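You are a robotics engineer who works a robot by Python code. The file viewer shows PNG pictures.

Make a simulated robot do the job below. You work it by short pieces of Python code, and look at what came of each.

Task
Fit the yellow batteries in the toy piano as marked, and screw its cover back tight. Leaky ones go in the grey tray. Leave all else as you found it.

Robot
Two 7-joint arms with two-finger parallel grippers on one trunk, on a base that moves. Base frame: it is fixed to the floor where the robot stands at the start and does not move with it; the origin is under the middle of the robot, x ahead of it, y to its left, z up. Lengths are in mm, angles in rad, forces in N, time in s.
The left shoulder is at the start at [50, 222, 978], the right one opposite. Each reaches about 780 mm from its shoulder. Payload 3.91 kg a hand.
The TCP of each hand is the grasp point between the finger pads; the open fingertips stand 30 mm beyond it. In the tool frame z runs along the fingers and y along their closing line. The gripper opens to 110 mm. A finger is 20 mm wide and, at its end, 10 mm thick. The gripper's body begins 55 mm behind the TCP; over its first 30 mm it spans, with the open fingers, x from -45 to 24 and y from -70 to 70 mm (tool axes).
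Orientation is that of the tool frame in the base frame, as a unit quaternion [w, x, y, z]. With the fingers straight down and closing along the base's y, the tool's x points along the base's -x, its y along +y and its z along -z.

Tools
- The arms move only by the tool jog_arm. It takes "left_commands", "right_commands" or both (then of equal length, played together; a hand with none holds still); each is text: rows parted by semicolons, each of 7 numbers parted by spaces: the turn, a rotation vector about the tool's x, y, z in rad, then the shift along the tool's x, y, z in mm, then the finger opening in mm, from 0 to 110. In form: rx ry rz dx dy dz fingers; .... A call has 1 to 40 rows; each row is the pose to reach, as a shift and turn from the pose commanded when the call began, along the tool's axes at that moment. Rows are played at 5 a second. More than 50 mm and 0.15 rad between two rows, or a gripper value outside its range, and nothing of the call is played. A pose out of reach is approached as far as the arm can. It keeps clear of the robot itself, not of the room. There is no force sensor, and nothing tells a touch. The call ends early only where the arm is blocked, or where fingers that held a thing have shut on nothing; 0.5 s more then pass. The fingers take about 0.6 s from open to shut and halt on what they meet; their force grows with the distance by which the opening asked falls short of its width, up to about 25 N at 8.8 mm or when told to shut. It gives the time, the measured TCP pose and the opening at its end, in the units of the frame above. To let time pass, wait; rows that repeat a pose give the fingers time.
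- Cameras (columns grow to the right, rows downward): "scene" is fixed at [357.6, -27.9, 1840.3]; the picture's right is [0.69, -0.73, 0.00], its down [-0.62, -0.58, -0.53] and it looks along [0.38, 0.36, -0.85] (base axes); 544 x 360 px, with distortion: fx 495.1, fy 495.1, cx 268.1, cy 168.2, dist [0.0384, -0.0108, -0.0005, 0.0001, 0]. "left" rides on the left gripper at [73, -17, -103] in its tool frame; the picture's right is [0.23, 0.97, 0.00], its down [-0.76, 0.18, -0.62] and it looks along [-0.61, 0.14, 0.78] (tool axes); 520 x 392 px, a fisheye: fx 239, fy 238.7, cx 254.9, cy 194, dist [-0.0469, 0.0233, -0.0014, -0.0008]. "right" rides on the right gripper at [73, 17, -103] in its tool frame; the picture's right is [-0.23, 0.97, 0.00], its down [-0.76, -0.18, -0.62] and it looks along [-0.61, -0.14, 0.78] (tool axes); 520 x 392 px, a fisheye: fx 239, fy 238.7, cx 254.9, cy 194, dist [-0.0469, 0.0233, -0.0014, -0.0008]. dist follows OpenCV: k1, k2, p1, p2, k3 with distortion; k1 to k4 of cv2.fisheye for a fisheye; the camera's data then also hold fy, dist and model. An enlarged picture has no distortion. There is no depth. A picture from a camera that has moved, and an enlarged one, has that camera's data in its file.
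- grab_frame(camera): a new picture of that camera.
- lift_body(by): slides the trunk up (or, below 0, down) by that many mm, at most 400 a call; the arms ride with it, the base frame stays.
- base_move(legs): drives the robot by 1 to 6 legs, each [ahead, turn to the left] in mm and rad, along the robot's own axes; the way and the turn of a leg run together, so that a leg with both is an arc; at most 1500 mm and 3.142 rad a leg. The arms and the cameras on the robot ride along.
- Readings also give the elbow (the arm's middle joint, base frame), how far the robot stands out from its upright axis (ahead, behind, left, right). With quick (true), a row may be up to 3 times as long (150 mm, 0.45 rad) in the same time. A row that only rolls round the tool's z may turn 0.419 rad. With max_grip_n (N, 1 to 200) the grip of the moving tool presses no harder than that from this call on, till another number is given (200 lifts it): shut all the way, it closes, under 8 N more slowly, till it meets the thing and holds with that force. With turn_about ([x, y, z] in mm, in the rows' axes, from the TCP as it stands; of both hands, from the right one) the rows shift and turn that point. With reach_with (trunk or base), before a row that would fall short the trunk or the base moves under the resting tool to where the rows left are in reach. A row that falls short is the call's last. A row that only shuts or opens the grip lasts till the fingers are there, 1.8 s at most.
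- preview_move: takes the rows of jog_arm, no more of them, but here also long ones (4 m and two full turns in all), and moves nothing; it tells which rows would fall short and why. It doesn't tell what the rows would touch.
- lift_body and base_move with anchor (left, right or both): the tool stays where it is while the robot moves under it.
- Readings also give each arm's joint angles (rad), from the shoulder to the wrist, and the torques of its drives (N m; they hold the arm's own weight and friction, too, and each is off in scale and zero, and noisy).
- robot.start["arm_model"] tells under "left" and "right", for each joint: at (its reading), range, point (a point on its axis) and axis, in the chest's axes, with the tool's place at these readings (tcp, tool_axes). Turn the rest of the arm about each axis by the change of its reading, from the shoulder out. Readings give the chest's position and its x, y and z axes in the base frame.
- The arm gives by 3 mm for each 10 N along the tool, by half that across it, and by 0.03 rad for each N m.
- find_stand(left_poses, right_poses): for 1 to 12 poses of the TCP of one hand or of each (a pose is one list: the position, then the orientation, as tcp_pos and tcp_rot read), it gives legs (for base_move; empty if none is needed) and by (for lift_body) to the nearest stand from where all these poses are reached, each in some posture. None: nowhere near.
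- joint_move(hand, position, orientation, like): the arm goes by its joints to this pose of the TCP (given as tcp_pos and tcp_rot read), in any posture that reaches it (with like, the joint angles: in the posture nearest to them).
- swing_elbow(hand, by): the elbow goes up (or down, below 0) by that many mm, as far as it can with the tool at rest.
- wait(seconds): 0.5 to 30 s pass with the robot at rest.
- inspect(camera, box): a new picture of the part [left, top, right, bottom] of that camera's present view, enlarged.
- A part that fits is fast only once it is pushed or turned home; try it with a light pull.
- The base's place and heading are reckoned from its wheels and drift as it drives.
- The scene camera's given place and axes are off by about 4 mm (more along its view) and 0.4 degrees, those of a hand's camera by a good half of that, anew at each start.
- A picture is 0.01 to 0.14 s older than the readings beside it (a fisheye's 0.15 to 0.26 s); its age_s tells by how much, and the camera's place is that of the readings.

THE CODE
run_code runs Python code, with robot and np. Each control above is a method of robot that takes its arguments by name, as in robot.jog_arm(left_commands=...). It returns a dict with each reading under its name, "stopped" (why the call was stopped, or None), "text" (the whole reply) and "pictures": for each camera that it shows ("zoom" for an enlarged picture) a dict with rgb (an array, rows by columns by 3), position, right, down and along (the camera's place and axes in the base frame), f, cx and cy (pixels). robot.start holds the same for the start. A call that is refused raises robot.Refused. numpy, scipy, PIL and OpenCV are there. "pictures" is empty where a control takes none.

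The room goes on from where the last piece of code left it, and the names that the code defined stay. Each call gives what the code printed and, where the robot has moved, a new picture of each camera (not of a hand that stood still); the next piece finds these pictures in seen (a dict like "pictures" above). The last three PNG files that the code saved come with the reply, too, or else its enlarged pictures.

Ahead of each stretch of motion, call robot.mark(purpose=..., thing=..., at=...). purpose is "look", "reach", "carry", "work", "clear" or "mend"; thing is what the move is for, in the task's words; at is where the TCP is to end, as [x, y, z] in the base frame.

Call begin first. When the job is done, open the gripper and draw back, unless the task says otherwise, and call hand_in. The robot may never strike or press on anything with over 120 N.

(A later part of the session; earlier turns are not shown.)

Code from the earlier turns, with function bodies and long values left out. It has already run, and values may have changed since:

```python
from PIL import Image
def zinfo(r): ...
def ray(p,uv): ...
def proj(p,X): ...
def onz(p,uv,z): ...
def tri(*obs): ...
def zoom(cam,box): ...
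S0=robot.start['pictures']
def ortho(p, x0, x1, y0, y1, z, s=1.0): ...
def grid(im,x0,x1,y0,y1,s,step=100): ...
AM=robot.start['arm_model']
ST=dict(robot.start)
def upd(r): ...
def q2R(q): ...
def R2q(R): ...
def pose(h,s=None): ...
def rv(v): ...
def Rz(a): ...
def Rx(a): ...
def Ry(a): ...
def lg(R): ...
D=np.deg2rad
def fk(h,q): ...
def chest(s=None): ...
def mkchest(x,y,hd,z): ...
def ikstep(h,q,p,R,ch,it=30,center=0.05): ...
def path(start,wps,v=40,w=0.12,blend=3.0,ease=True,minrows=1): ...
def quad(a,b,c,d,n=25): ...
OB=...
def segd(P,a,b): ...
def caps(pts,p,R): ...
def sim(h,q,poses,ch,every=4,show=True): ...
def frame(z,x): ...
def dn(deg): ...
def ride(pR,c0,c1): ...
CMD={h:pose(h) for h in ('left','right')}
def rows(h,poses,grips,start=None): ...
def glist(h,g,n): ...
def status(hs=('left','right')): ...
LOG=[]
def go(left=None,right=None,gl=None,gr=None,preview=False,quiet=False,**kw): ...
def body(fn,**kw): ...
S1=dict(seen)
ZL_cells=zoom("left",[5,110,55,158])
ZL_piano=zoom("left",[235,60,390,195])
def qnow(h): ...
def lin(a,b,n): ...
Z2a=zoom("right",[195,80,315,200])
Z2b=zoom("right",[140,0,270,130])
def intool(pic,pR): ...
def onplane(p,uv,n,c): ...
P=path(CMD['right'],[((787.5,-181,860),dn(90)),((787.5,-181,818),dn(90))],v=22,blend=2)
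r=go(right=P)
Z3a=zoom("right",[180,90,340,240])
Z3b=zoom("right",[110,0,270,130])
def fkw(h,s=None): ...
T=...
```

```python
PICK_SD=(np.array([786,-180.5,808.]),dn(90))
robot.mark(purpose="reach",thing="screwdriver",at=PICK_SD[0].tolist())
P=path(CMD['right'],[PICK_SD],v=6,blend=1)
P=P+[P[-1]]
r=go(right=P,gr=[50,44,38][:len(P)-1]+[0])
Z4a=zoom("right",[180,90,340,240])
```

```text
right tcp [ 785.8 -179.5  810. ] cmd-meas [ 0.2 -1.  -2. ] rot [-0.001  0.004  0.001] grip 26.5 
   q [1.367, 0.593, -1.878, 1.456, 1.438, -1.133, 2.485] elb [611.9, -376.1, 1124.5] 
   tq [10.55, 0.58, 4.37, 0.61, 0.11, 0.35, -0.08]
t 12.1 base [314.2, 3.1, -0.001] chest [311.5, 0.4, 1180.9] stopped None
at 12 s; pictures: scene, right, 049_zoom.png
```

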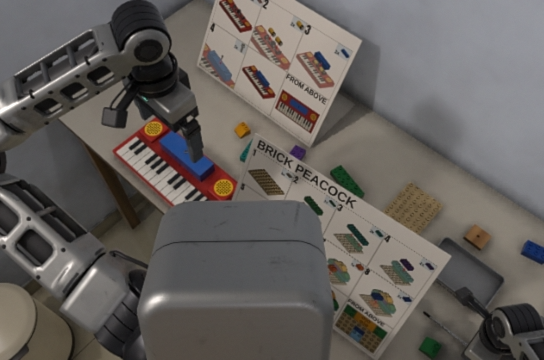

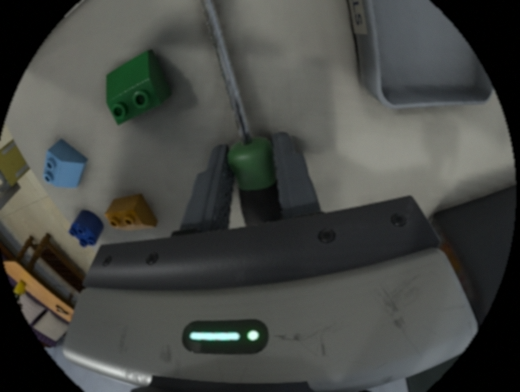

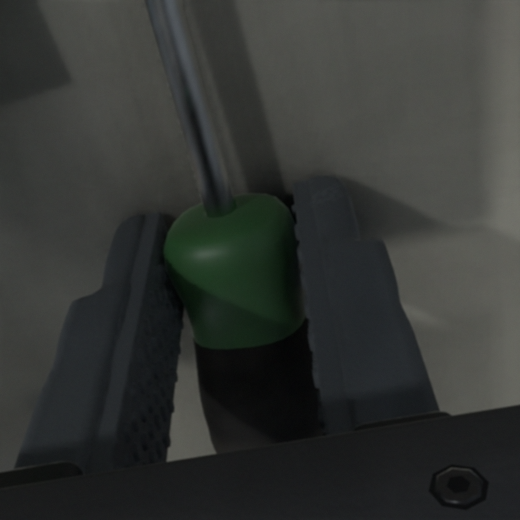

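```python
ZW=zoom("left",[0,0,520,392])
print({k:v for k,v in ZW.items() if k!='rgb'})
chB=chest()
def hz(az): return frame([np.cos(D(az)),np.sin(D(az)),0],[0,0,-1])
HO=np.array([705,60,1050.])
P=path(CMD['right'],[((786,-184,850),dn(90),18),((782,-215,960),dn(92)),((745,-190,1050),frame([0.45,0.25,-0.85],[-0.8,0.5,-0.3])),(HO,hz(65))])
q1=sim('right',qnow('right'),P,chB,every=3)
tips=np.array([p+R@[120,0,18] for p,R in P]); print('tip clr',[round(np.linalg.norm(OB['peacock']-t,axis=1).min()) for t in tips])
axis=HO+hz(65)[:,2]*16
rng=np.random.default_rng(0); rg=np.array(AM['left']['range'])
for az in (65,245):
    print('az',az)
    P3=path(pose('left'),[(axis+[0,0,150],dn(az)),(axis+[0,0,48],dn(az))])
    q3=sim('left',qnow('left'),P3,chB)
    for k in range(8):
        q,ep,er,pts=ikstep('left',rng.uniform(rg[:,0],rg[:,1]),axis+[0,0,48],dn(az),chB,it=150,center=0.1)
        if ep<1: print('   ',np.round(q,2),np.round(pts[3]))
```

```text
{'position': array([ 506.5,  384.7, 1317.7]), 'right': array([-0.221,  0.975, -0.001]), 'down': array([0.762, 0.173, 0.623]), 'along': array([ 0.608,  0.137, -0.782]), 'f': 121.3, 'cx': 259.8, 'cy': 259.8, 'age_s': 0.222}
0 [ 786. -181.  811.] [ 1.35  0.6  -1.85  1.45  1.42 -1.16  2.48] err 0.0 0.000 elb [ 609. -375. 1119.]
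3 [ 785. -188.  860.] [ 1.39  0.67 -1.74  1.55  1.43 -1.29  2.47] err 0.0 0.000 elb [ 600. -393. 1134.]
6 [ 781. -211.  952.] [ 1.53  0.8  -1.65  1.69  1.51 -1.46  2.39] err 0.0 0.000 elb [ 582. -422. 1171.]
9 [ 770. -207.  988.] [ 1.58  0.89 -1.61  1.88  1.44 -1.43  2.22] err 0.0 0.000 elb [ 562. -441. 1183.]
12 [ 759. -200. 1015.] [ 1.6   0.98 -1.56  2.05  1.36 -1.35  1.99] err 0.0 0.000 elb [ 540. -460. 1187.]
15 [ 748. -191. 1041.] [ 1.6   1.08 -1.51  2.18  1.33 -1.24  1.71] err 0.0 0.000 elb [ 516. -477. 1187.]
18 [ 739. -155. 1050.] [ 1.54  1.1  -1.49  2.31  1.12 -1.07  1.62] err 0.0 0.000 elb [ 511. -480. 1178.]
21 [ 731. -103. 1050.] [ 1.41  1.05 -1.49  2.41  0.72 -0.93  1.63] err 0.0 0.000 elb [ 523. -471. 1155.]
24 [ 723.  -51. 1050.] [ 1.24  0.96 -1.48  2.41  0.32 -0.78  1.59] err 0.0 0.000 elb [ 537. -455. 1122.]
27 [ 715.    0. 1050.] [ 1.09  0.84 -1.46  2.33 -0.02 -0.59  1.49] err 0.0 0.000 elb [ 549. -431. 1084.]
30 [ 707.   49. 1050.] [ 0.98  0.71 -1.42  2.19 -0.27 -0.35  1.39] err 0.0 0.000 elb [ 559. -402. 1051.]
32 [ 705.   60. 1050.] [ 0.96  0.67 -1.41  2.15 -0.32 -0.28  1.36] err 0.0 0.000 elb [ 561. -394. 1043.]
{'peacock': (31, 'body', 32), 'tv': (95, 'body', 5)}
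tip clr [105, 101, 94, 84, 72, 63, 57, 54, 54, 59, 68, 79, 91, 104, 116, 126, 131, 128, 120, 111, 102, 93, 84, 77, 69, 60, 52, 43, 35, 26, 20, 17, 15]
az 65
0 [ 581.  398. 1214.] [ 0.45  2.02  0.06  1.96  2.18 -1.88  0.38] err 0.0 0.000 elb [ 325.  490. 1306.]
4 [ 606.  336. 1211.] [ 0.17  2.15  0.3   2.01  2.3  -1.71  0.13] err 0.0 0.000 elb [ 355.  469. 1349.]
8 [ 637.  260. 1208.] [-0.16  2.28  0.63  1.99  2.36 -1.59 -0.14] err 0.0 0.000 elb [ 413.  441. 1377.]
12 [ 667.  185. 1205.] [-0.46  2.43  0.93  1.9   2.36 -1.55 -0.42] err 0.0 0.000 elb [ 479.  404. 1387.]
16 [ 698.  109. 1201.] [-1.01  2.57  1.57  1.73  2.09 -1.79 -0.58] err 1.2 0.002 elb [ 584.  366. 1319.]
17 [ 705.   92. 1197.] [-1.12  2.57  1.7   1.7   2.   -1.83 -0.62] err 18.2 0.080 elb [ 597.  367. 1296.]
18 [ 709.   80. 1182.] [-0.92  2.57  1.37  1.72  2.13 -1.6  -0.76] err 27.4 0.115 elb [ 572.  367. 1337.]
19 [ 712.   75. 1154.] [-1.15  2.57  1.59  1.77  1.97 -1.69 -0.7 ] err 21.8 0.083 elb [ 601.  366. 1288.]
20 [ 712.   75. 1123.] [-1.15  2.57  1.51  1.84  1.95 -1.6  -0.73] err 17.4 0.037 elb [ 602.  366. 1286.]
21 [ 712.   75. 1105.] [-1.15  2.57  1.45  1.87  1.94 -1.54 -0.73] err 16.6 0.035 elb [ 602.  366. 1285.]
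22 [ 712.   75. 1098.] [-1.15  2.57  1.43  1.87  1.93 -1.52 -0.73] err 16.5 0.035 elb [ 603.  366. 1284.]
{'peacock': (56, 'fing', 22)}
az 245
0 [ 582.  396. 1214.] [ 0.44  2.03  0.07  1.97  2.19 -1.87  0.42] err 0.0 0.000 elb [ 326.  489. 1309.]
4 [ 625.  291. 1209.] [ 0.04  2.31  0.38  2.01  2.41 -1.56  0.95] err 0.0 0.000 elb [ 375.  436. 1388.]
8 [ 676.  162. 1204.] [-0.43  2.55  0.87  1.85  2.43 -1.47  1.71] err 0.0 0.000 elb [ 483.  376. 1407.]
10 [ 701.  102. 1197.] [-0.88  2.57  1.38  1.73  2.17 -1.66  2.21] err 9.5 0.038 elb [ 567.  367. 1344.]
11 [ 708.   83. 1180.] [-1.15  2.57  1.67  1.72  1.98 -1.78  2.41] err 22.2 0.095 elb [ 600.  366. 1290.]
12 [ 712.   75. 1151.] [-1.15  2.57  1.62  1.78  1.95 -1.71  2.44] err 23.9 0.088 elb [ 601.  366. 1288.]
13 [ 712.   75. 1122.] [-1.15  2.57  1.5   1.85  1.95 -1.59  2.41] err 17.3 0.037 elb [ 602.  366. 1286.]
14 [ 712.   75. 1104.] [-1.15  2.57  1.45  1.87  1.94 -1.54  2.41] err 16.6 0.035 elb [ 602.  366. 1285.]
15 [ 712.   75. 1098.] [-1.15  2.57  1.43  1.88  1.93 -1.52  2.41] err 16.5 0.035 elb [ 603.  366. 1284.]
{'peacock': (56, 'fing', 15)}
    [ 2.02  0.49 -1.75  1.81 -1.18  1.52 -0.73] [ 610.  345. 1295.]
    [ 2.02  0.49 -1.75  1.81 -1.18  1.52 -0.73] [ 610.  344. 1295.]
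    [ 2.01  0.49 -1.74  1.81 -1.19  1.53 -0.73] [ 610.  345. 1294.]
at 12 s; pictures: 051_zoom.png
```

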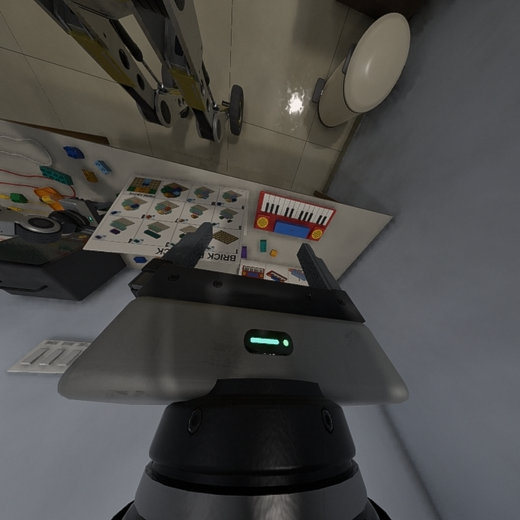

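```python
ZT=777
print('edge',onz(ZL_piano,(5,103),ZT),onz(ZL_piano,(515,229),ZT), onz(ZL_cells,(515,397),ZT),onz(ZL_cells,(250,332),ZT))
for y in (150,190): print('leg',onplane(ZW,(193,0),[0,1,0],y),onplane(ZW,(215,100),[0,1,0],y))
print('wheel',onz(ZW,(240,110),90), 'pedal',onz(ZW,(314,90),20))
OB['peacock']=quad((604,368,777),(648,-50,777),(797,-40,1052),(750,380,1052))
CARRY=(np.array([690,-130,1120.]),hz(40))
P=path(CMD['right'],[((786,-184,850),dn(90),18),((782,-215,960),dn(92)),((755,-205,1060),frame([0.5,0.15,-0.85],[-0.7,0.6,-0.3])),CARRY])
q1=sim('right',qnow('right'),P,chB,every=4)
tips=np.array([p+R@[120,0,18] for p,R in P]); print('tip clr',[round(np.linalg.norm(OB['peacock']-t,axis=1).min()) for t in tips])
for hd in range(0,100,15):
    c=mkchest(312,0,D(hd),1181); pr=ride(CARRY,chB,c); sim('right',q1,[pr],c,show=False); print(hd,round(np.linalg.norm(OB['peacock']-(pr[0]+pr[1]@[120,0,18]),axis=1).min()))
chA=mkchest(335,390,D(30),1181)
pr=ride(CARRY,chB,chA); print(pr[0]); sim('right',q1,[pr],chA)
pl=ride(pose('left'),chB,chA); print(pl[0]); sim('left',qnow('left'),[pl],chA)
for hd,y in ((90,250),(60,390),(45,390)):
    c=mkchest(320,y,D(hd),1181); sim('left',qnow('left'),[ride(pose('left'),chB,c)],c); sim('right',q1,[ride(CARRY,chB,c)],c)
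go(right=P,preview=True)
```

```text
edge [577.341 357.336 777.   ] [571.44  791.482 777.   ] [575.967 292.189 777.   ] [ 582.146 -100.425  777.   ]
leg [231.366 150.    673.173] [342.647 150.    483.845]
leg [278.257 190.    783.02 ] [370.573 190.    625.959]
wheel [271.021 198.072  90.   ] pedal [ 68.896 643.936  20.   ]
0 [ 786. -181.  811.] [ 1.35  0.6  -1.85  1.45  1.42 -1.16  2.48] err 0.0 0.000 elb [ 609. -375. 1120.]
4 [ 784. -196.  893.] [ 1.44  0.72 -1.71  1.6   1.46 -1.35  2.46] err 0.0 0.000 elb [ 594. -404. 1147.]
8 [ 775. -212.  985.] [ 1.59  0.86 -1.62  1.83  1.45 -1.46  2.29] err 0.0 0.000 elb [ 568. -436. 1184.]
12 [ 763. -208. 1030.] [ 1.64  1.   -1.57  2.08  1.32 -1.37  2.01] err 0.0 0.000 elb [ 536. -463. 1194.]
16 [ 748. -197. 1066.] [ 1.64  1.14 -1.51  2.3   1.14 -1.23  1.76] err 0.0 0.000 elb [ 501. -485. 1192.]
20 [ 728. -174. 1085.] [ 1.53  1.24 -1.51  2.51  0.69 -1.04  1.69] err 2.7 0.004 elb [ 474. -498. 1178.]
21 [ 723. -168. 1090.] [ 1.53  1.26 -1.54  2.51  0.59 -0.95  1.65] err 11.8 0.015 elb [ 469. -500. 1177.]
22 [ 718. -162. 1094.] [ 1.53  1.28 -1.59  2.51  0.47 -0.85  1.64] err 19.0 0.023 elb [ 463. -502. 1176.]
23 [ 713. -156. 1099.] [ 1.54  1.3  -1.66  2.51  0.31 -0.75  1.65] err 23.8 0.029 elb [ 456. -504. 1176.]
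24 [ 708. -150. 1104.] [ 1.53  1.33 -1.71  2.51  0.12 -0.66  1.69] err 26.1 0.033 elb [ 450. -507. 1175.]
25 [ 703. -145. 1108.] [ 1.51  1.35 -1.75  2.51 -0.1  -0.58  1.75] err 26.0 0.036 elb [ 444. -508. 1173.]
26 [ 698. -139. 1113.] [ 1.48  1.36 -1.77  2.51 -0.32 -0.52  1.84] err 23.9 0.037 elb [ 439. -510. 1170.]
27 [ 693. -134. 1117.] [ 1.45  1.37 -1.77  2.51 -0.52 -0.49  1.92] err 21.0 0.034 elb [ 436. -510. 1168.]
28 [ 691. -131. 1119.] [ 1.44  1.37 -1.77  2.51 -0.63 -0.47  1.97] err 18.9 0.032 elb [ 435. -511. 1167.]
29 [ 690. -130. 1120.] [ 1.45  1.38 -1.79  2.51 -0.67 -0.47  1.99] err 18.1 0.031 elb [ 434. -511. 1167.]
{'peacock': (35, 'cam', 2), 'tv': (95, 'body', 5)}
tip clr [114, 110, 103, 91, 78, 66, 58, 54, 53, 58, 66, 77, 88, 100, 111, 117, 120, 121, 121, 120, 118, 117, 114, 112, 108, 105, 101, 98, 96, 95]
{'peacock': (114, 'fing', 0)}
0 93
{'peacock': (70, 'fing', 0)}
15 38
{'peacock': (56, 'body', 0)}
30 38
{'peacock': (52, 'cam', 0), 'tv': (149, 'upper', 0)}
45 62
{'peacock': (48, 'fore', 0), 'tv': (143, 'upper', 0)}
60 108
{'peacock': (44, 'fore', 0)}
75 175
{'peacock': (48, 'fore', 0)}
90 260
[ 727.534  468.548 1119.949]
0 [ 728.  469. 1120.] [ 1.46  1.37 -1.8   2.51 -0.67 -0.47  2.  ] err 18.1 0.031 elb [ 699.   11. 1168.]
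{'peacock': (-1, 'cam', 0)}
[ 364.143  871.974 1214.093]
0 [ 364.  872. 1214.] [ 0.47  2.02  0.05  1.96  2.18 -1.88  0.39] err 0.0 0.000 elb [  98.  819. 1305.]
{'wall': (55, 'body', 0)}
0 [ -83.  516. 1214.] [ 0.47  2.02  0.05  1.96  2.18 -1.88  0.39] err 0.0 0.000 elb [-170.  259. 1305.]
{}
0 [ 448.  629. 1120.] [ 1.46  1.37 -1.8   2.51 -0.67 -0.47  2.  ] err 18.1 0.031 elb [ 830.  376. 1168.]
{'peacock': (50, 'fore', 0)}
0 [ 104.  822. 1214.] [ 0.47  2.02  0.05  1.96  2.18 -1.88  0.39] err 0.0 0.000 elb [-100.  643. 1305.]
{'wall': (122, 'body', 0)}
0 [ 621.  654. 1120.] [ 1.46  1.37 -1.8   2.51 -0.67 -0.47  2.  ] err 18.1 0.031 elb [ 825.  244. 1168.]
{'peacock': (30, 'fore', 0)}
0 [ 223.  863. 1214.] [ 0.47  2.02  0.05  1.96  2.18 -1.88  0.39] err 0.0 0.000 elb [ -20.  743. 1305.]
{'wall': (71, 'body', 0)}
0 [ 679.  567. 1120.] [ 1.46  1.37 -1.8   2.51 -0.67 -0.47  2.  ] err 18.1 0.031 elb [ 770.  118. 1168.]
{'peacock': (34, 'fore', 0)}
30 rows: right hand would fall short: row 21, 22, 23, 24, 25, 26, 27, 28, 29, 30 (row 21: joint 4 at its end (1 is at the shoulder); short by 5.0 mm and 0.052 rad; the last pose is in reach with the trunk moved by -200.0 mm; with reach_with the robot looks for a place from which the rows are in reach)
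at 12 s; pictures: scene
```

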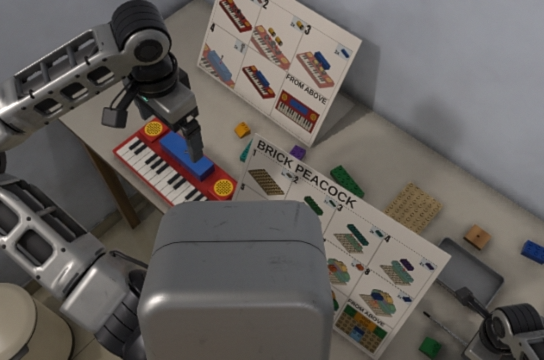

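```python
def vfr(az,el):
    a,e=D(az),D(el); return frame([np.cos(a)*np.cos(e),np.sin(a)*np.cos(e),-np.sin(e)],[0,0,-1])
RH=vfr(75,40); HO=(np.array([670,10,1190.]),RH)
P=path(CMD['right'],[((786,-184,850),dn(90),18),((780,-215,960),dn(100)),((740,-200,1100),dn(160)),((700,-110,1175),vfr(40,65)),HO],w=0.135)
q1=sim('right',qnow('right'),P,chB,every=3)
tips=np.array([p+R@[120,0,18] for p,R in P]); print('tip clr',[round(np.linalg.norm(OB['peacock']-t,axis=1).min()) for t in tips])
go(right=P,preview=True); P_lift=P
ax0=HO[0]+RH@[0,0,16]; RL=frame(RH[:,0],RH[:,2])
pre=ax0-RL[:,2]*150; gr=ax0-RL[:,2]*48
P3=path(pose('left'),[(pre,RL),(gr,RL)])
q3=sim('left',qnow('left'),P3,chB)
go(left=P3,preview=True)
for k in range(14):
    q,ep,er,pts=ikstep('left',rng.uniform(rg[:,0],rg[:,1]),pre,RL,chB,it=150,center=0.1)
    if ep<1: print('   ',np.round(q,2),np.round(pts[3]))
```

```text
0 [ 786. -181.  811.] [ 1.35  0.6  -1.85  1.45  1.42 -1.16  2.48] err 0.0 0.000 elb [ 609. -375. 1120.]
3 [ 785. -188.  862.] [ 1.4   0.67 -1.74  1.56  1.43 -1.29  2.45] err 0.0 0.000 elb [ 600. -394. 1135.]
6 [ 778. -211.  959.] [ 1.55  0.79 -1.65  1.69  1.55 -1.48  2.23] err 0.0 0.000 elb [ 582. -422. 1175.]
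9 [ 763. -209. 1018.] [ 1.66  0.82 -1.6   1.76  1.64 -1.59  1.89] err 0.0 0.000 elb [ 575. -428. 1200.]
12 [ 748. -203. 1072.] [ 1.78  0.82 -1.57  1.79  1.74 -1.69  1.53] err 0.0 0.000 elb [ 571. -428. 1225.]
15 [ 733. -185. 1113.] [ 1.88  0.82 -1.55  1.87  1.79 -1.69  1.24] err 0.0 0.000 elb [ 566. -427. 1247.]
18 [ 719. -152. 1140.] [ 1.93  0.82 -1.5   1.99  1.78 -1.6   0.99] err 0.0 0.000 elb [ 562. -428. 1259.]
21 [ 705. -120. 1166.] [ 1.95  0.82 -1.42  2.07  1.78 -1.5   0.72] err 0.0 0.000 elb [ 559. -428. 1265.]
24 [ 689.  -66. 1181.] [ 1.89  0.8  -1.33  2.13  1.77 -1.29  0.5 ] err 0.0 0.000 elb [ 568. -423. 1254.]
27 [ 674.   -5. 1188.] [ 1.75  0.73 -1.25  2.15  1.74 -1.06  0.28] err 0.0 0.000 elb [ 588. -408. 1230.]
29 [ 670.   10. 1190.] [ 1.71  0.71 -1.23  2.14  1.73 -1.01  0.22] err 0.0 0.000 elb [ 595. -402. 1221.]
{'peacock': (35, 'cam', 2), 'tv': (98, 'body', 5)}
tip clr [114, 110, 102, 89, 72, 57, 52, 58, 73, 94, 117, 141, 165, 186, 203, 213, 220, 225, 228, 230, 229, 227, 220, 207, 191, 175, 160, 149, 144, 143]
30 rows: every row is in reach
0 [ 581.  399. 1215.] [ 0.46  2.01  0.06  1.96  2.18 -1.88  0.38] err 0.0 0.000 elb [ 325.  491. 1305.]
4 [ 605.  340. 1231.] [ 0.28  2.06  0.26  1.96  2.35 -1.72  0.13] err 0.0 0.000 elb [ 342.  482. 1325.]
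8 [ 634.  270. 1251.] [-0.01  2.09  0.57  1.9   2.5  -1.57 -0.19] err 0.0 0.000 elb [ 383.  475. 1338.]
12 [ 663.  200. 1271.] [-0.36  2.17  0.9   1.79  2.64 -1.48 -0.54] err 0.0 0.000 elb [ 439.  458. 1347.]
16 [ 691.  129. 1288.] [-0.7   2.33  1.22  1.6   2.72 -1.47 -0.89] err 0.0 0.000 elb [ 509.  424. 1344.]
20 [ 682.   56. 1222.] [-0.88  2.41  1.3   1.78  2.63 -1.21 -0.89] err 0.0 0.000 elb [ 548.  406. 1326.]
21 [ 681.   52. 1216.] [-0.89  2.41  1.31  1.79  2.62 -1.19 -0.88] err 0.0 0.000 elb [ 550.  405. 1324.]
{'peacock': (158, 'fing', 21)}
22 rows: every row is in reach
    [ 1.84  0.71 -1.05  1.53  2.32 -1.74 -0.64] [ 589.  402. 1253.]
    [ 1.84  0.71 -1.05  1.53  2.32 -1.74 -0.64] [ 590.  402. 1253.]
    [ 2.23  0.78 -1.63  1.53 -0.53  1.55  2.27] [ 543.  416. 1318.]
    [-0.85  2.37  1.41  1.53  2.66 -1.52 -0.92] [ 536.  415. 1329.]
    [ 2.23  0.78 -1.63  1.53 -0.53  1.55  2.27] [ 543.  416. 1318.]
    [-0.56  2.45  0.97  1.53 -0.22  1.44  2.  ] [ 501.  398. 1379.]
    [ 2.22  0.78 -1.62  1.53 -0.54  1.55  2.27] [ 544.  416. 1316.]
    [-0.56  2.45  0.97  1.53 -0.22  1.44  2.  ] [ 501.  398. 1379.]
at 12 s; pictures: scene
```

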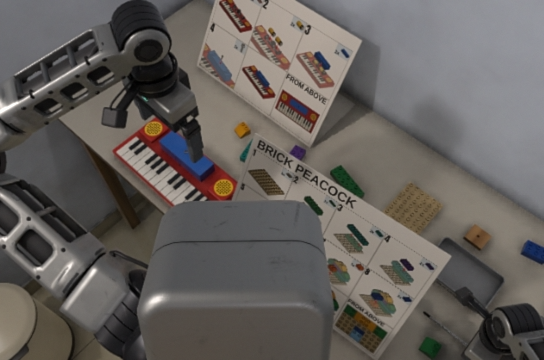

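```python
robot.mark(purpose="carry",thing="screwdriver",at=HO[0].tolist())
r=go(right=P_lift)
S5={c:robot.grab_frame(camera=c)['pictures'][c] for c in ('left',)}
Z5a=zoom("right",[180,90,340,240])
Z5b=zoom("right",[150,0,270,110])
Image.fromarray(S5['left']['rgb']).save('l.png');Image.fromarray(Z5a['rgb']).save('a.png');Image.fromarray(Z5b['rgb']).save('b.png')
```

```text
right tcp [ 667.2    9.2 1191.2] cmd-meas [ 2.8  0.8 -1.2] rot [-0.     0.001  0.   ] grip 26.5 
   q [1.724, 0.709, -1.232, 2.154, 1.737, -1.009, 0.229] elb [592.4, -404.9, 1224.5] 
   tq [10.11, -0.46, 5.69, -2.32, 0.01, 0.83, -0.05]
t 18.6 base [314.1, 3.1, -0.001] chest [311.9, 0.3, 1180.6] stopped None
at 19 s; pictures: scene, right, l.png, a.png, b.png
```

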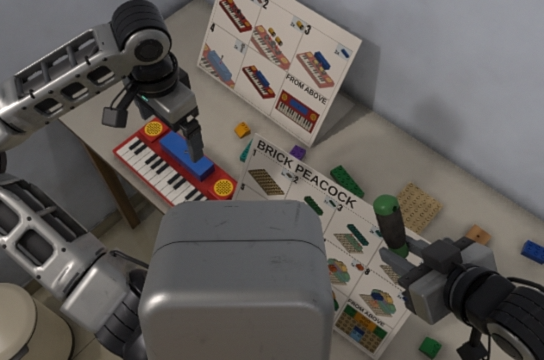

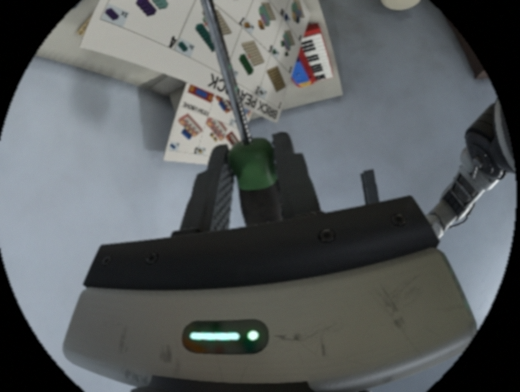

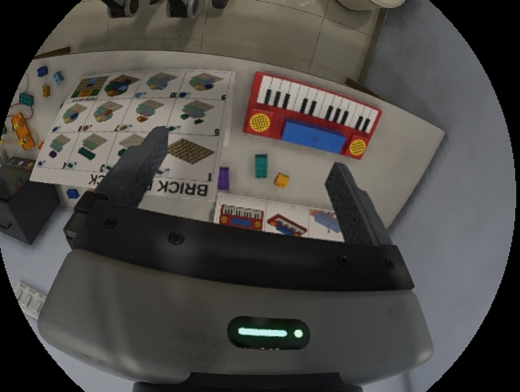

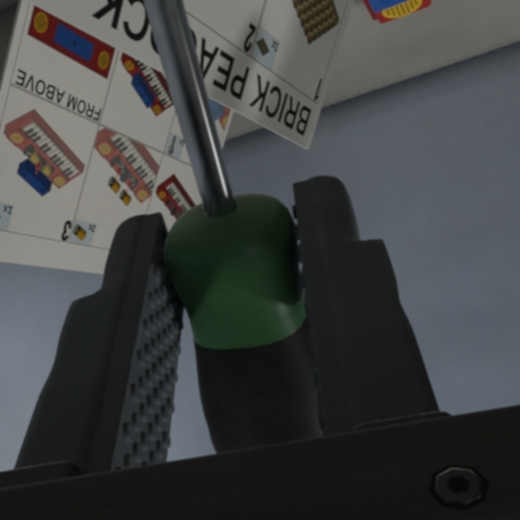

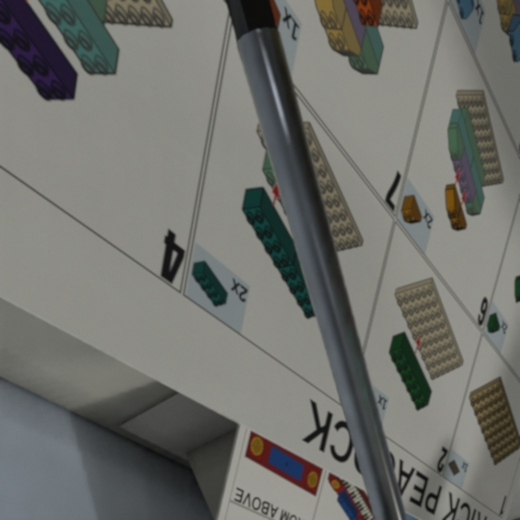

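```python
ax0=pose('right')[0]+RH@[0,0,17]; dsd=RH@[np.cos(D(4)),0,np.sin(D(4))]; RL=frame(dsd,RH[:,2])
pre=ax0-dsd*150
qL,ep,er,pts=ikstep('left',[1.84,0.71,-1.05,1.53,2.32,-1.74,-0.64],pre,RL,chest(),it=100,center=0.1); print(qL,ep,pre)
for t in np.linspace(0,1,9):
    q=qnow('left')*(1-t)+qL*t; p,R,pts,_=fk('left',q); c,Rc=chest(); print(np.round(Rc@p+c),np.round(R[:,2],2),np.round(Rc@pts[3]+c))
# alternative: keep the present posture and go by rows, then on to the screw
P3=path(pose('left'),[(pre,RL)]); q3=sim('left',qnow('left'),P3,chest(),every=30)
for hd in (0,15,30):
    chA=mkchest(335,390,D(hd),1181)
    P4=path(ride((pre,RL),chest(),chA),[((705,575,1100),dn(90)),((705,575,1010),dn(90))]); sim('left',q3,P4,chA,every=30)
```

```text
[ 1.919  0.679 -1.113  1.519  2.324 -1.758 -0.619] 1.2789769243681803e-13 [ 693.39   106.943 1301.625]
[ 580.  402. 1213.] [ 0. -0. -1.] [ 330.  496. 1294.]
[ 595.  400. 1201.] [ 0.07 -0.22 -0.97] [ 339.  512. 1247.]
[ 618.  386. 1193.] [ 0.1  -0.4  -0.91] [ 365.  519. 1207.]
[ 644.  359. 1195.] [ 0.1  -0.55 -0.83] [ 402.  518. 1179.]
[ 670.  321. 1206.] [ 0.05 -0.64 -0.76] [ 448.  508. 1166.]
[ 691.  274. 1226.] [-0.01 -0.69 -0.72] [ 495.  490. 1171.]
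[ 702.  221. 1251.] [-0.08 -0.69 -0.72] [ 537.  464. 1192.]
[ 703.  164. 1278.] [-0.13 -0.65 -0.75] [ 570.  432. 1227.]
[ 693.  107. 1302.] [-0.15 -0.57 -0.81] [ 589.  394. 1272.]
0 [ 582.  398. 1215.] [ 0.46  2.02  0.06  1.96  2.18 -1.88  0.38] err 0.0 0.000 elb [ 325.  491. 1305.]
18 [ 693.  107. 1302.] [-0.76  2.42  1.34  1.52  2.68 -1.54 -0.91] err 0.0 0.000 elb [ 531.  403. 1349.]
{'peacock': (194, 'fing', 2)}
0 [ 716.  501. 1296.] [-0.77  2.41  1.35  1.54  2.66 -1.54 -0.9 ] err 0.0 0.000 elb [ 552.  796. 1347.]
10 [ 705.  575. 1010.] [-0.88  2.4   0.81  2.11  1.9  -1.13 -0.46] err 0.0 0.000 elb [ 570.  802. 1318.]
{'peacock': (147, 'body', 10), 'wall': (145, 'upper', 4)}
0 [ 676.  593. 1296.] [-0.77  2.42  1.35  1.53  2.66 -1.54 -0.9 ] err 0.0 0.000 elb [ 442.  836. 1347.]
6 [ 703.  576. 1102.] [-1.15  2.57  1.43  1.83  1.96 -1.52 -0.6 ] err 6.4 0.013 elb [ 519.  820. 1284.]
7 [ 705.  575. 1065.] [-1.15  2.57  1.32  1.89  1.9  -1.42 -0.58] err 13.3 0.028 elb [ 519.  821. 1282.]
8 [ 705.  575. 1035.] [-1.15  2.57  1.23  1.92  1.87 -1.33 -0.58] err 17.5 0.036 elb [ 520.  821. 1281.]
9 [ 705.  575. 1016.] [-1.15  2.57  1.18  1.94  1.85 -1.27 -0.57] err 20.4 0.041 elb [ 520.  821. 1280.]
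10 [ 705.  575. 1010.] [-1.15  2.57  1.16  1.94  1.84 -1.25 -0.57] err 21.6 0.044 elb [ 520.  822. 1279.]
{'peacock': (147, 'body', 10), 'wall': (124, 'upper', 0)}
0 [ 613.  672. 1297.] [-0.78  2.43  1.35  1.53  2.66 -1.54 -0.91] err 0.0 0.000 elb [ 325.  848. 1348.]
4 [ 660.  622. 1195.] [-0.92  2.57  1.35  1.65  2.33 -1.4  -0.83] err 29.7 0.127 elb [ 376.  838. 1336.]
5 [ 675.  607. 1164.] [-1.15  2.57  1.59  1.72  2.07 -1.49 -0.7 ] err 43.6 0.166 elb [ 400.  852. 1288.]
6 [ 689.  592. 1133.] [-1.15  2.57  1.52  1.86  2.01 -1.42 -0.76] err 61.4 0.129 elb [ 401.  853. 1286.]
7 [ 699.  582. 1099.] [-1.15  2.57  1.44  1.92  1.95 -1.36 -0.76] err 77.5 0.161 elb [ 401.  853. 1285.]
8 [ 704.  576. 1064.] [-1.15  2.57  1.36  1.96  1.89 -1.28 -0.76] err 88.2 0.179 elb [ 402.  853. 1283.]
9 [ 705.  575. 1034.] [-1.15  2.57  1.29  1.99  1.86 -1.21 -0.76] err 93.0 0.185 elb [ 402.  854. 1282.]
10 [ 705.  575. 1016.] [-1.15  2.57  1.24  2.    1.84 -1.16 -0.75] err 95.9 0.187 elb [ 402.  854. 1281.]
11 [ 705.  575. 1010.] [-1.15  2.57  1.22  2.01  1.83 -1.14 -0.75] err 97.1 0.188 elb [ 402.  854. 1280.]
{'peacock': (147, 'body', 11), 'wall': (106, 'upper', 10)}
at 19 s; pictures: none, as the robot has not moved
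```

```python
pre=ax0-dsd*145
robot.mark(purpose="reach",thing="screwdriver",at=(ax0-dsd*46).tolist())
r=upd(robot.joint_move(hand='left',position=pre.tolist(),orientation=R2q(RL),like=qL.tolist()))
CMD['left']=(pre,RL); LOG.append({k:v for k,v in r.items() if k!='pictures'})
status()
```

```text
left tcp [ 691.8  104.7 1297.5] cmd-meas [ 0.829 -0.596  0.08 ] rot [ 0.002 -0.001 -0.001] grip 110.0 
   q [2.136, 0.733, -1.45, 1.536, 2.494, -1.621, -0.752] elb [562.5, 406.2, 1308.3] 
   tq [10.19, -2.17, 5.27, -1.64, 0.43, 0.51, 0.1]
right tcp [ 667.3    9.4 1191.7] cmd-meas [ 2.7  0.6 -1.7] rot [-0.     0.001  0.   ] grip 26.5 
   q [1.742, 0.71, -1.248, 2.15, 1.747, -1.0, 0.229] elb [590.6, -404.1, 1228.7] 
   tq [10.25, -0.48, 5.76, -2.04, -0.04, 0.81, -0.1]
t 22.2 base [314.1, 3.1, -0.001] chest [312.6, -0.0, 1180.0] stopped None
at 22 s; pictures: scene, left
```

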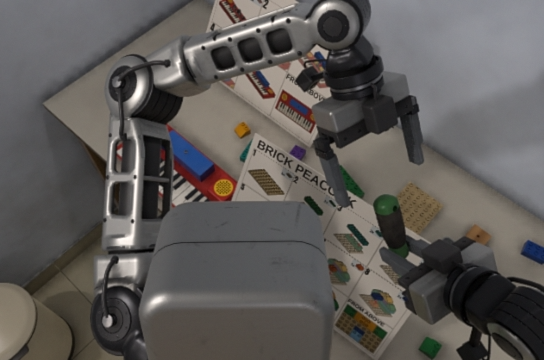

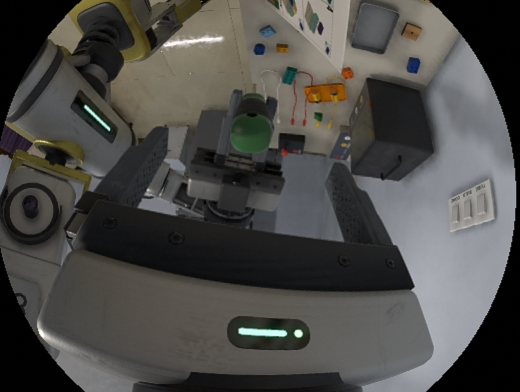

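```python
S6=dict(seen); ST6=dict(ST)
Z6a=zoom("left",[195,55,305,165])
Z6b=zoom("scene",[320,140,470,290])
Z6c=zoom("left",[130,90,370,260])
```

```text
at 22 s; pictures: 064_zoom.png, 065_zoom.png, 066_zoom.png
```

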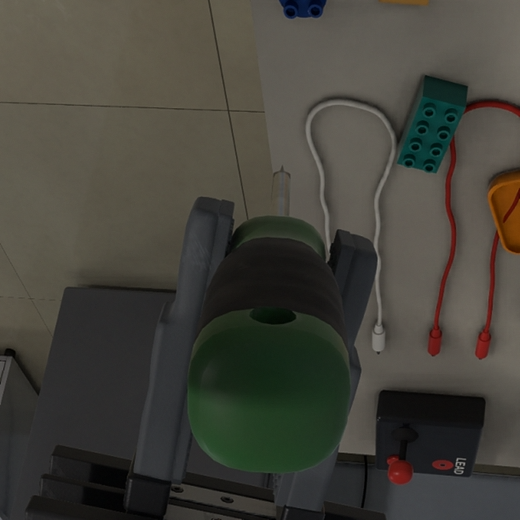

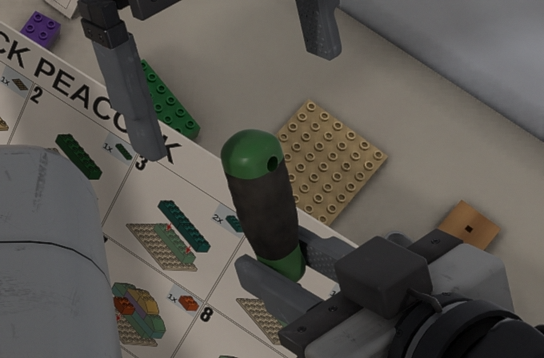

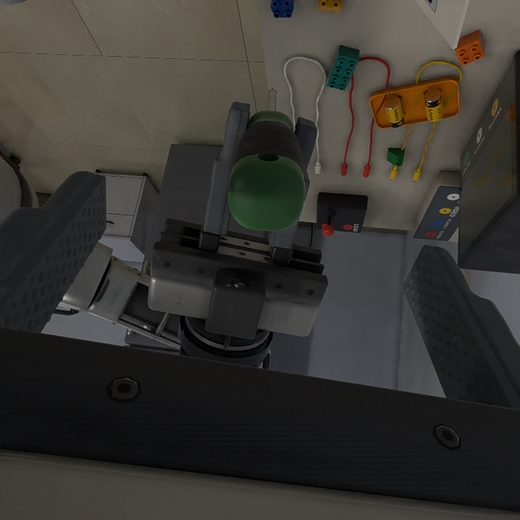

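```python
Z6d=zoom("left",[300,68,352,120])
Z6e=zoom("left",[300,0,430,90])
Z6f=zoom("left",[235,62,275,102])
```

```text
at 22 s; pictures: 067_zoom.png, 068_zoom.png, 069_zoom.png
```

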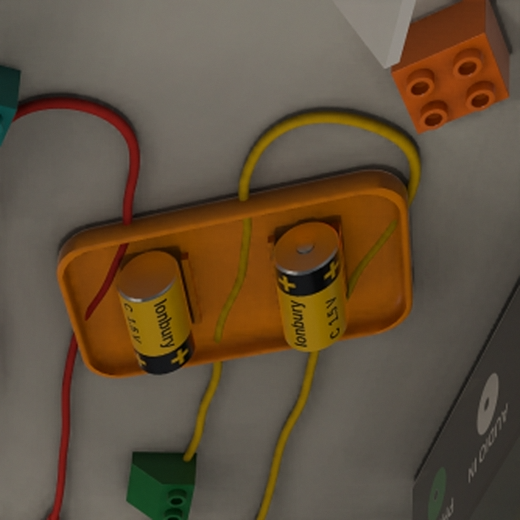

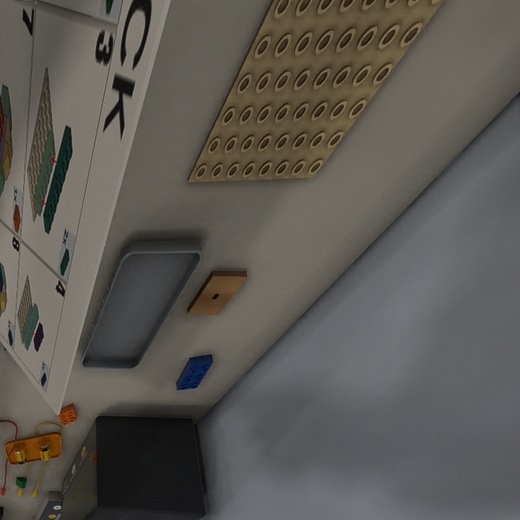

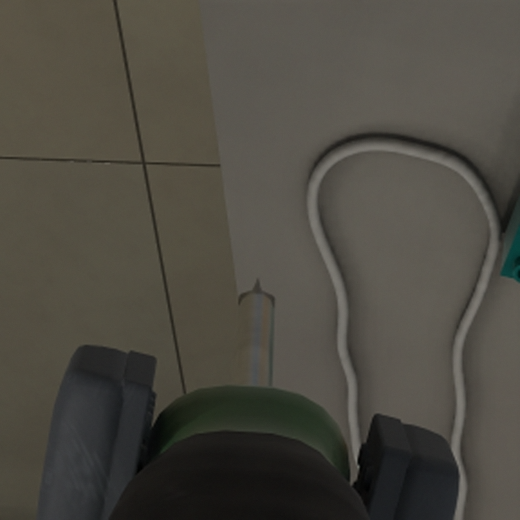

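```python
EXT={'left':(np.array([73,-17,-103.]),np.array([[0.2267,0.9740,0],[-0.7612,0.1772,-0.6238],[-0.6076,0.1414,0.7816]]).T),
     'right':(np.array([73,17,-103.]),np.array([[-0.2267,0.9740,0],[-0.7612,-0.1772,-0.6238],[-0.6076,-0.1414,0.7816]]).T)}
for h in EXT:
    U,_,Vt=np.linalg.svd(EXT[h][1]); EXT[h]=(EXT[h][0],U@Vt)
def nom(pic,h):
    o=dict(pic); o['position']=EXT[h][0]; o['right'],o['down'],o['along']=EXT[h][1].T; return o
def campose(pic,h):
    Rc=np.stack([pic['right'],pic['down'],pic['along']],1); U,_,Vt=np.linalg.svd(Rc); R=U@Vt@EXT[h][1].T
    return np.array(pic['position'])-R@EXT[h][0],R
print(campose(Z6a,'left')[0],pose('left')[0],CMD['left'][0]); print(campose(S6['right'],'right')[0],pose('right')[0],CMD['right'][0])
Tc=nom(Z6c,'left'); Ta=nom(Z6a,'left'); Tf=nom(Z6f,'left')
ez=[0,0,1]
print('fingers',[onplane(Tc,u,ez,30) for u in [(105,174),(107,227),(422,246),(404,287)]])
print('tip',onplane(Tf,(258,277),ez,263),'shaft',onplane(Tf,(256,300),ez,248),onplane(Tf,(253,385),ez,200))
for z in (55,62,70):
    a,b=onplane(Ta,(188,385),ez,z),onplane(Ta,(350,385),ez,z); c,d=onplane(Ta,(272,308),ez,z),onplane(Ta,(268,472),ez,z)
    print(z,(a+b)/2,np.linalg.norm(a-b),c,d)
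a,b=onplane(Ta,(229,255),ez,152),onplane(Ta,(327,262),ez,152); print('bulge',(a+b)/2,np.linalg.norm(a-b),onplane(Ta,(278,216),ez,154))
print('right fingertips',onplane(Ta,(233,201),ez,155),onplane(Ta,(338,230),ez,155))
pr,Rr_=campose(S6['right'],'right'); pl,Rl_=campose(Z6a,'left')
for y in (-13.5,13.5): print('pred',Rl_.T@(pr+Rr_@[10,y,30]-pl))
print('hole',tri((Z6a,(273,316)),(Z6b,(273,163))))
Tr=nom(Z5a,'right'); Tb=nom(Z5b,'right')
for z in (14,17,20,23,26):
    print(z,onplane(Tr,(221,213),ez,z),onplane(Tb,(258,32),ez,z), np.linalg.norm(onplane(Tb,(240,36),ez,z)-onplane(Tb,(277,28),ez,z)), np.linalg.norm(onplane(Tr,(206,212),ez,z)-onplane(Tr,(236,205),ez,z)))
```

```text
[ 692.454  103.781 1297.603] [ 691.8  104.7 1297.5] [ 692.629  104.104 1297.58 ]
[ 666.292    7.801 1192.798] [ 667.3    9.4 1191.7] [ 670.   10. 1190.]
fingers [array([  9.583, -57.278,  30.   ]), array([ -9.705, -56.818,  30.   ]), array([ 8.024, 52.827, 30.   ]), array([-10.325,  54.041,  30.   ])]
tip [ -0.054  -0.231 263.   ] shaft [ -0.51   -0.457 248.   ] [ -1.676  -0.573 200.   ]
55 [ 5.455 -3.909 55.   ] 29.412163238746118 [19.19  -6.439 55.   ] [-11.905  -0.242  55.   ]
62 [ 2.462 -3.329 62.   ] 30.715233761981704 [16.806 -5.971 62.   ] [-15.667   0.5    62.   ]
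70 [-0.958 -2.667 70.   ] 32.204457217108086 [14.082 -5.436 70.   ] [-19.966   1.349  70.   ]
bulge [ -0.526  -1.266 152.   ] 26.384777753835277 [  9.427  -3.587 154.   ]
right fingertips [ 10.105 -15.838 155.   ] [  9.389  12.841 155.   ]
pred [ 10.362  13.392 155.347]
pred [ 10.451 -13.608 155.368]
hole (array([ 688.753,   63.157, 1234.099]), [12.84, 12.84])
14 [16.966  0.018 14.   ] [100.042   0.205  14.   ] 4.866797058102968 5.768713542046432
17 [15.529 -0.418 17.   ] [100.736  -0.226  17.   ] 4.991586726259459 5.9166292738937765
20 [14.092 -0.853 20.   ] [101.429  -0.656  20.   ] 5.116376394415941 6.064545005741119
23 [12.655 -1.289 23.   ] [102.123  -1.087  23.   ] 5.24116606257243 6.212460737588461
26 [11.218 -1.724 26.   ] [102.816  -1.518  26.   ] 5.365955730728916 6.360376469435809
at 22 s; pictures: none, as the robot has not moved
```

```python
p0,R0=CMD['left']
HOL=(p0+R0@[0,-0.3,100],R0@Rz(D(-6)))
P=path(CMD['left'],[HOL],v=22,blend=2); n=len(P)
P=P+[P[-1]]
r=go(left=P,gl=lin(110,44,n)+[0])
status(['right'])
Z7a=zoom("left",[190,60,330,240])
Z7b=zoom("scene",[320,140,470,290])
```

```text
left tcp [ 678.1   47.1 1216.4] cmd-meas [-0.973  0.306  0.278] rot [ 0.001  0.002 -0.   ] grip 32.3 
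   q [2.035, 0.716, -1.522, 1.798, 2.391, -1.328, -0.574] elb [576.9, 401.6, 1287.2] 
   tq [11.13, -1.77, 5.98, -2.23, 0.48, 0.62, 0.08]
t 24.4 base [314.1, 3.1, -0.001] chest [311.5, -0.6, 1181.4] stopped None
right tcp [ 667.3   10.1 1193.6] cmd-meas [ 2.7 -0.1 -3.6] rot [-0.     0.001  0.   ] grip 26.5 
   q [1.74, 0.71, -1.25, 2.152, 1.742, -0.997, 0.229] elb [592.6, -402.6, 1229.9] 
   tq [9.58, 0.06, 5.09, -1.7, -0.01, 0.72, -0.1]
t 24.4 base [314.1, 3.1, -0.001] chest [311.5, -0.6, 1181.4] stopped None
at 24 s; pictures: scene, left, 071_zoom.png, 072_zoom.png
```

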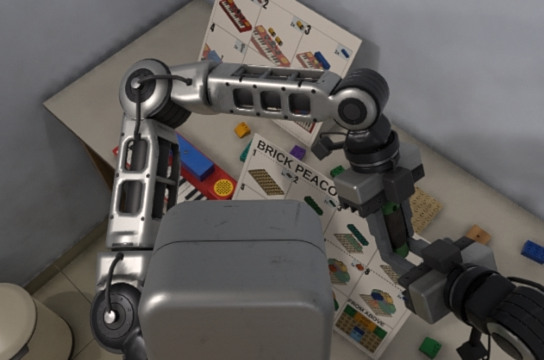

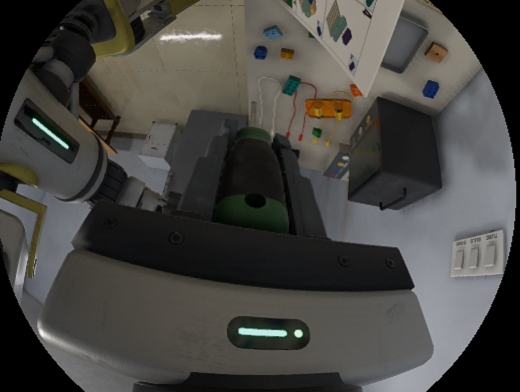

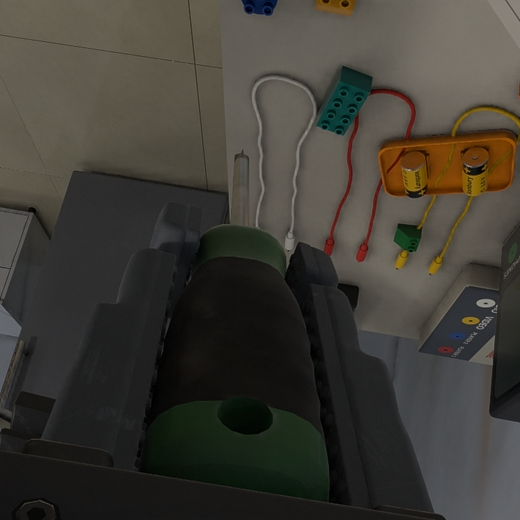

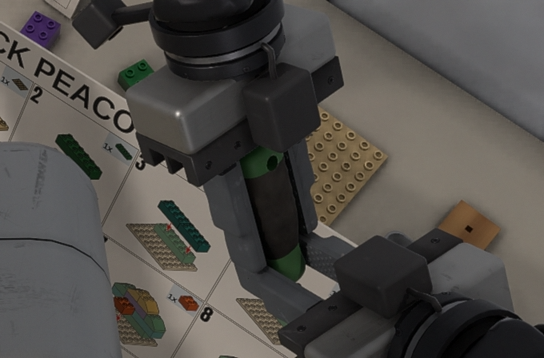

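```python
S7=dict(seen); ST7=dict(ST); HO_rel=(CMD['left'],CMD['right'],chest())
p0,R0=CMD['right']
E=(p0+R0@[65,0,-60],R0)
robot.mark(purpose="clear",thing="screwdriver",at=E[0].tolist())
P=[CMD['right']]+path(CMD['right'],[(p0+R0@[6,0,-30],R0),E],v=25,blend=2)
r=go(right=P,gr=64)
S8={c:robot.grab_frame(camera=c)['pictures'][c] for c in ('left','right')}; ST8=dict(ST)
pl,Rl_=campose(S8['left'],'left'); tip=pl+Rl_@[0,0,163]
def zat(cam,X,half=20,pic=None):
    pic=pic or robot.grab_frame(camera=cam)['pictures'][cam]
    u,v=proj(pic,X); hv=half if cam!='scene' else half*0.66
    H,W=pic['rgb'].shape[:2]
    return zoom(cam,[max(0,u-half),max(0,v-hv),min(W,u+half),min(H,v+hv)])
Z8a=zat('left',tip,14); Z8b=zat('right',tip,18); Z8c=zat('right',pl+Rl_@[0,0,95],95)
```

```text
right tcp [ 644.6  -78.1 1179.4] cmd-meas [ 2.69   3.346 -0.626] rot [-0.     0.001  0.   ] grip 64.5 
   q [1.625, 1.058, -1.127, 2.311, 1.929, -1.033, 0.009] elb [518.7, -474.5, 1197.8] 
   tq [8.16, -0.63, 5.09, -1.93, 0.1, 0.65, -0.05]
t 26.5 base [314.1, 3.1, -0.001] chest [311.5, -0.6, 1181.4] stopped None
at 27 s; pictures: scene, right, 078_zoom.png, 080_zoom.png, 082_zoom.png
```

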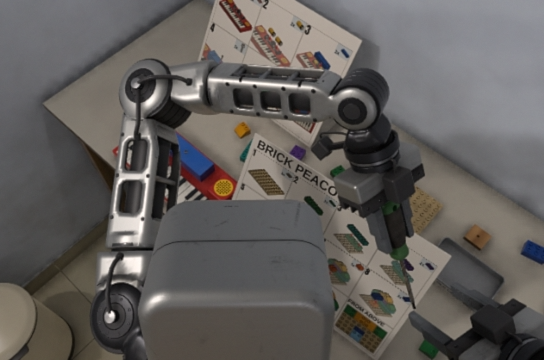

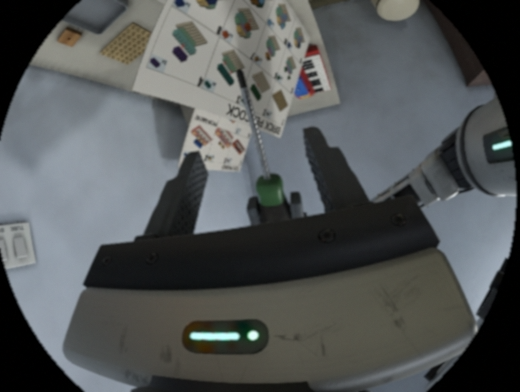

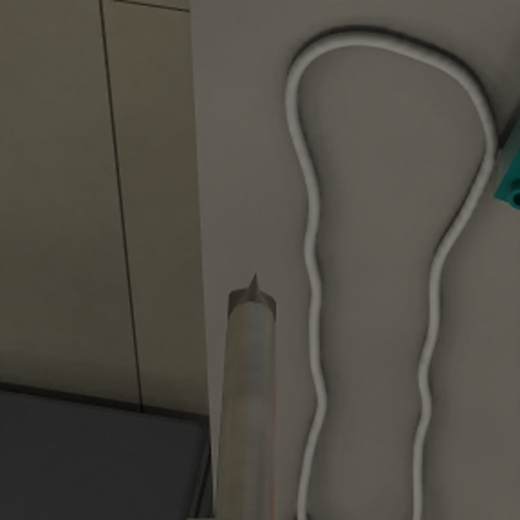

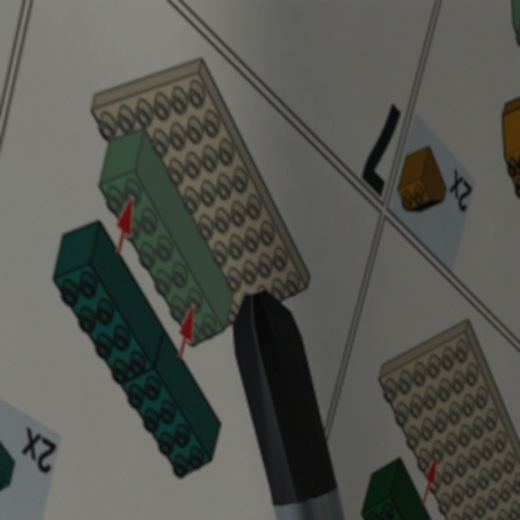

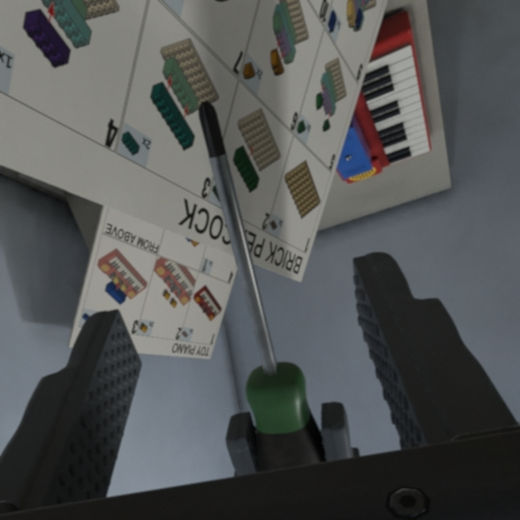

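```python
pl,Rl_=campose(S8['left'],'left')
toL=lambda X:Rl_.T@(X-pl)
T8b=intool(Z8b,(pl,Rl_)); T8c=intool(Z8c,(pl,Rl_)); T8a=nom(Z8a,'left')
ex=[1,0,0]
print('cam',T8b['position'])
print('tip',onplane(T8b,(259,293),ex,0),'black',onplane(T8b,(305,500),ex,0),'root',onplane(T8c,(272,372),ex,0),'fingers',onplane(T8c,(249,413),ex,-10),onplane(T8c,(321,405),ex,-10))
print('left view', onplane(T8a,(252,322),ez,148),onplane(T8a,(244,520),ez,85),onplane(T8a,(256,274),ez,158))
im=Z8b['rgb'][270:520,190:400].astype(float); Image.fromarray(np.clip(255*(im/110)**0.7,0,255).astype(np.uint8)).resize((630,750),Image.BICUBIC).save('a.png')
im=Z8a['rgb'][250:370,192:312].astype(float); Image.fromarray(np.clip(255*(im/140),0,255).astype(np.uint8)).resize((600,600),Image.BICUBIC).save('b.png')
c0=chest()
for x,y,hd in [(312,0,30),(312,0,60),(312,0,91),(308,180,91),(305,360,91),(305,360,60),(305,360,35)]:
    c=mkchest(x,y,D(hd),1181)
    for h in ('left','right'): sim(h,qnow(h),[ride(pose(h),c0,c)],c,show=False)
    t=ride((tip,np.eye(3)),c0,c)[0]; print('  tip',t,np.linalg.norm(OB['peacock']-t,axis=1).min())
```

```text
cam [-187.417  -37.119  172.252]
tip [  0.      1.021 162.115] black [  0.      1.358 145.724] root [-0.     0.353 59.621] fingers [-10.     12.261  46.916] [-10.    -18.552  46.585]
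left view [ -2.345  -0.346 148.   ] [-2.502 -0.958 85.   ] [  0.644  -0.534 158.   ]
{'peacock': (192, 'fing', 0)}
{'peacock': (138, 'cam', 0), 'tv': (188, 'upper', 0)}
  tip [ 628.318  133.081 1086.049] 146.86116584165995
{}
{'peacock': (80, 'upper', 0)}
  tip [ 519.399  273.41  1086.049] 228.7756874732628
{}
{'peacock': (80, 'upper', 0)}
  tip [ 348.959  341.177 1086.049] 371.6411812304982
{}
{'peacock': (79, 'upper', 0)}
  tip [ 344.959  521.177 1086.049] 401.67286056184315
{'wall': (189, 'body', 0)}
{'peacock': (141, 'upper', 0)}
  tip [ 341.959  701.177 1086.049] 498.710639491853
{'wall': (170, 'upper', 0)}
{'peacock': (77, 'upper', 0)}
  tip [ 512.399  633.41  1086.049] 341.6947341559375
{'wall': (119, 'upper', 0)}
{'peacock': (84, 'upper', 0)}
  tip [ 608.516  520.143 1086.049] 199.72358870763875
at 27 s; pictures: a.png, b.png
```

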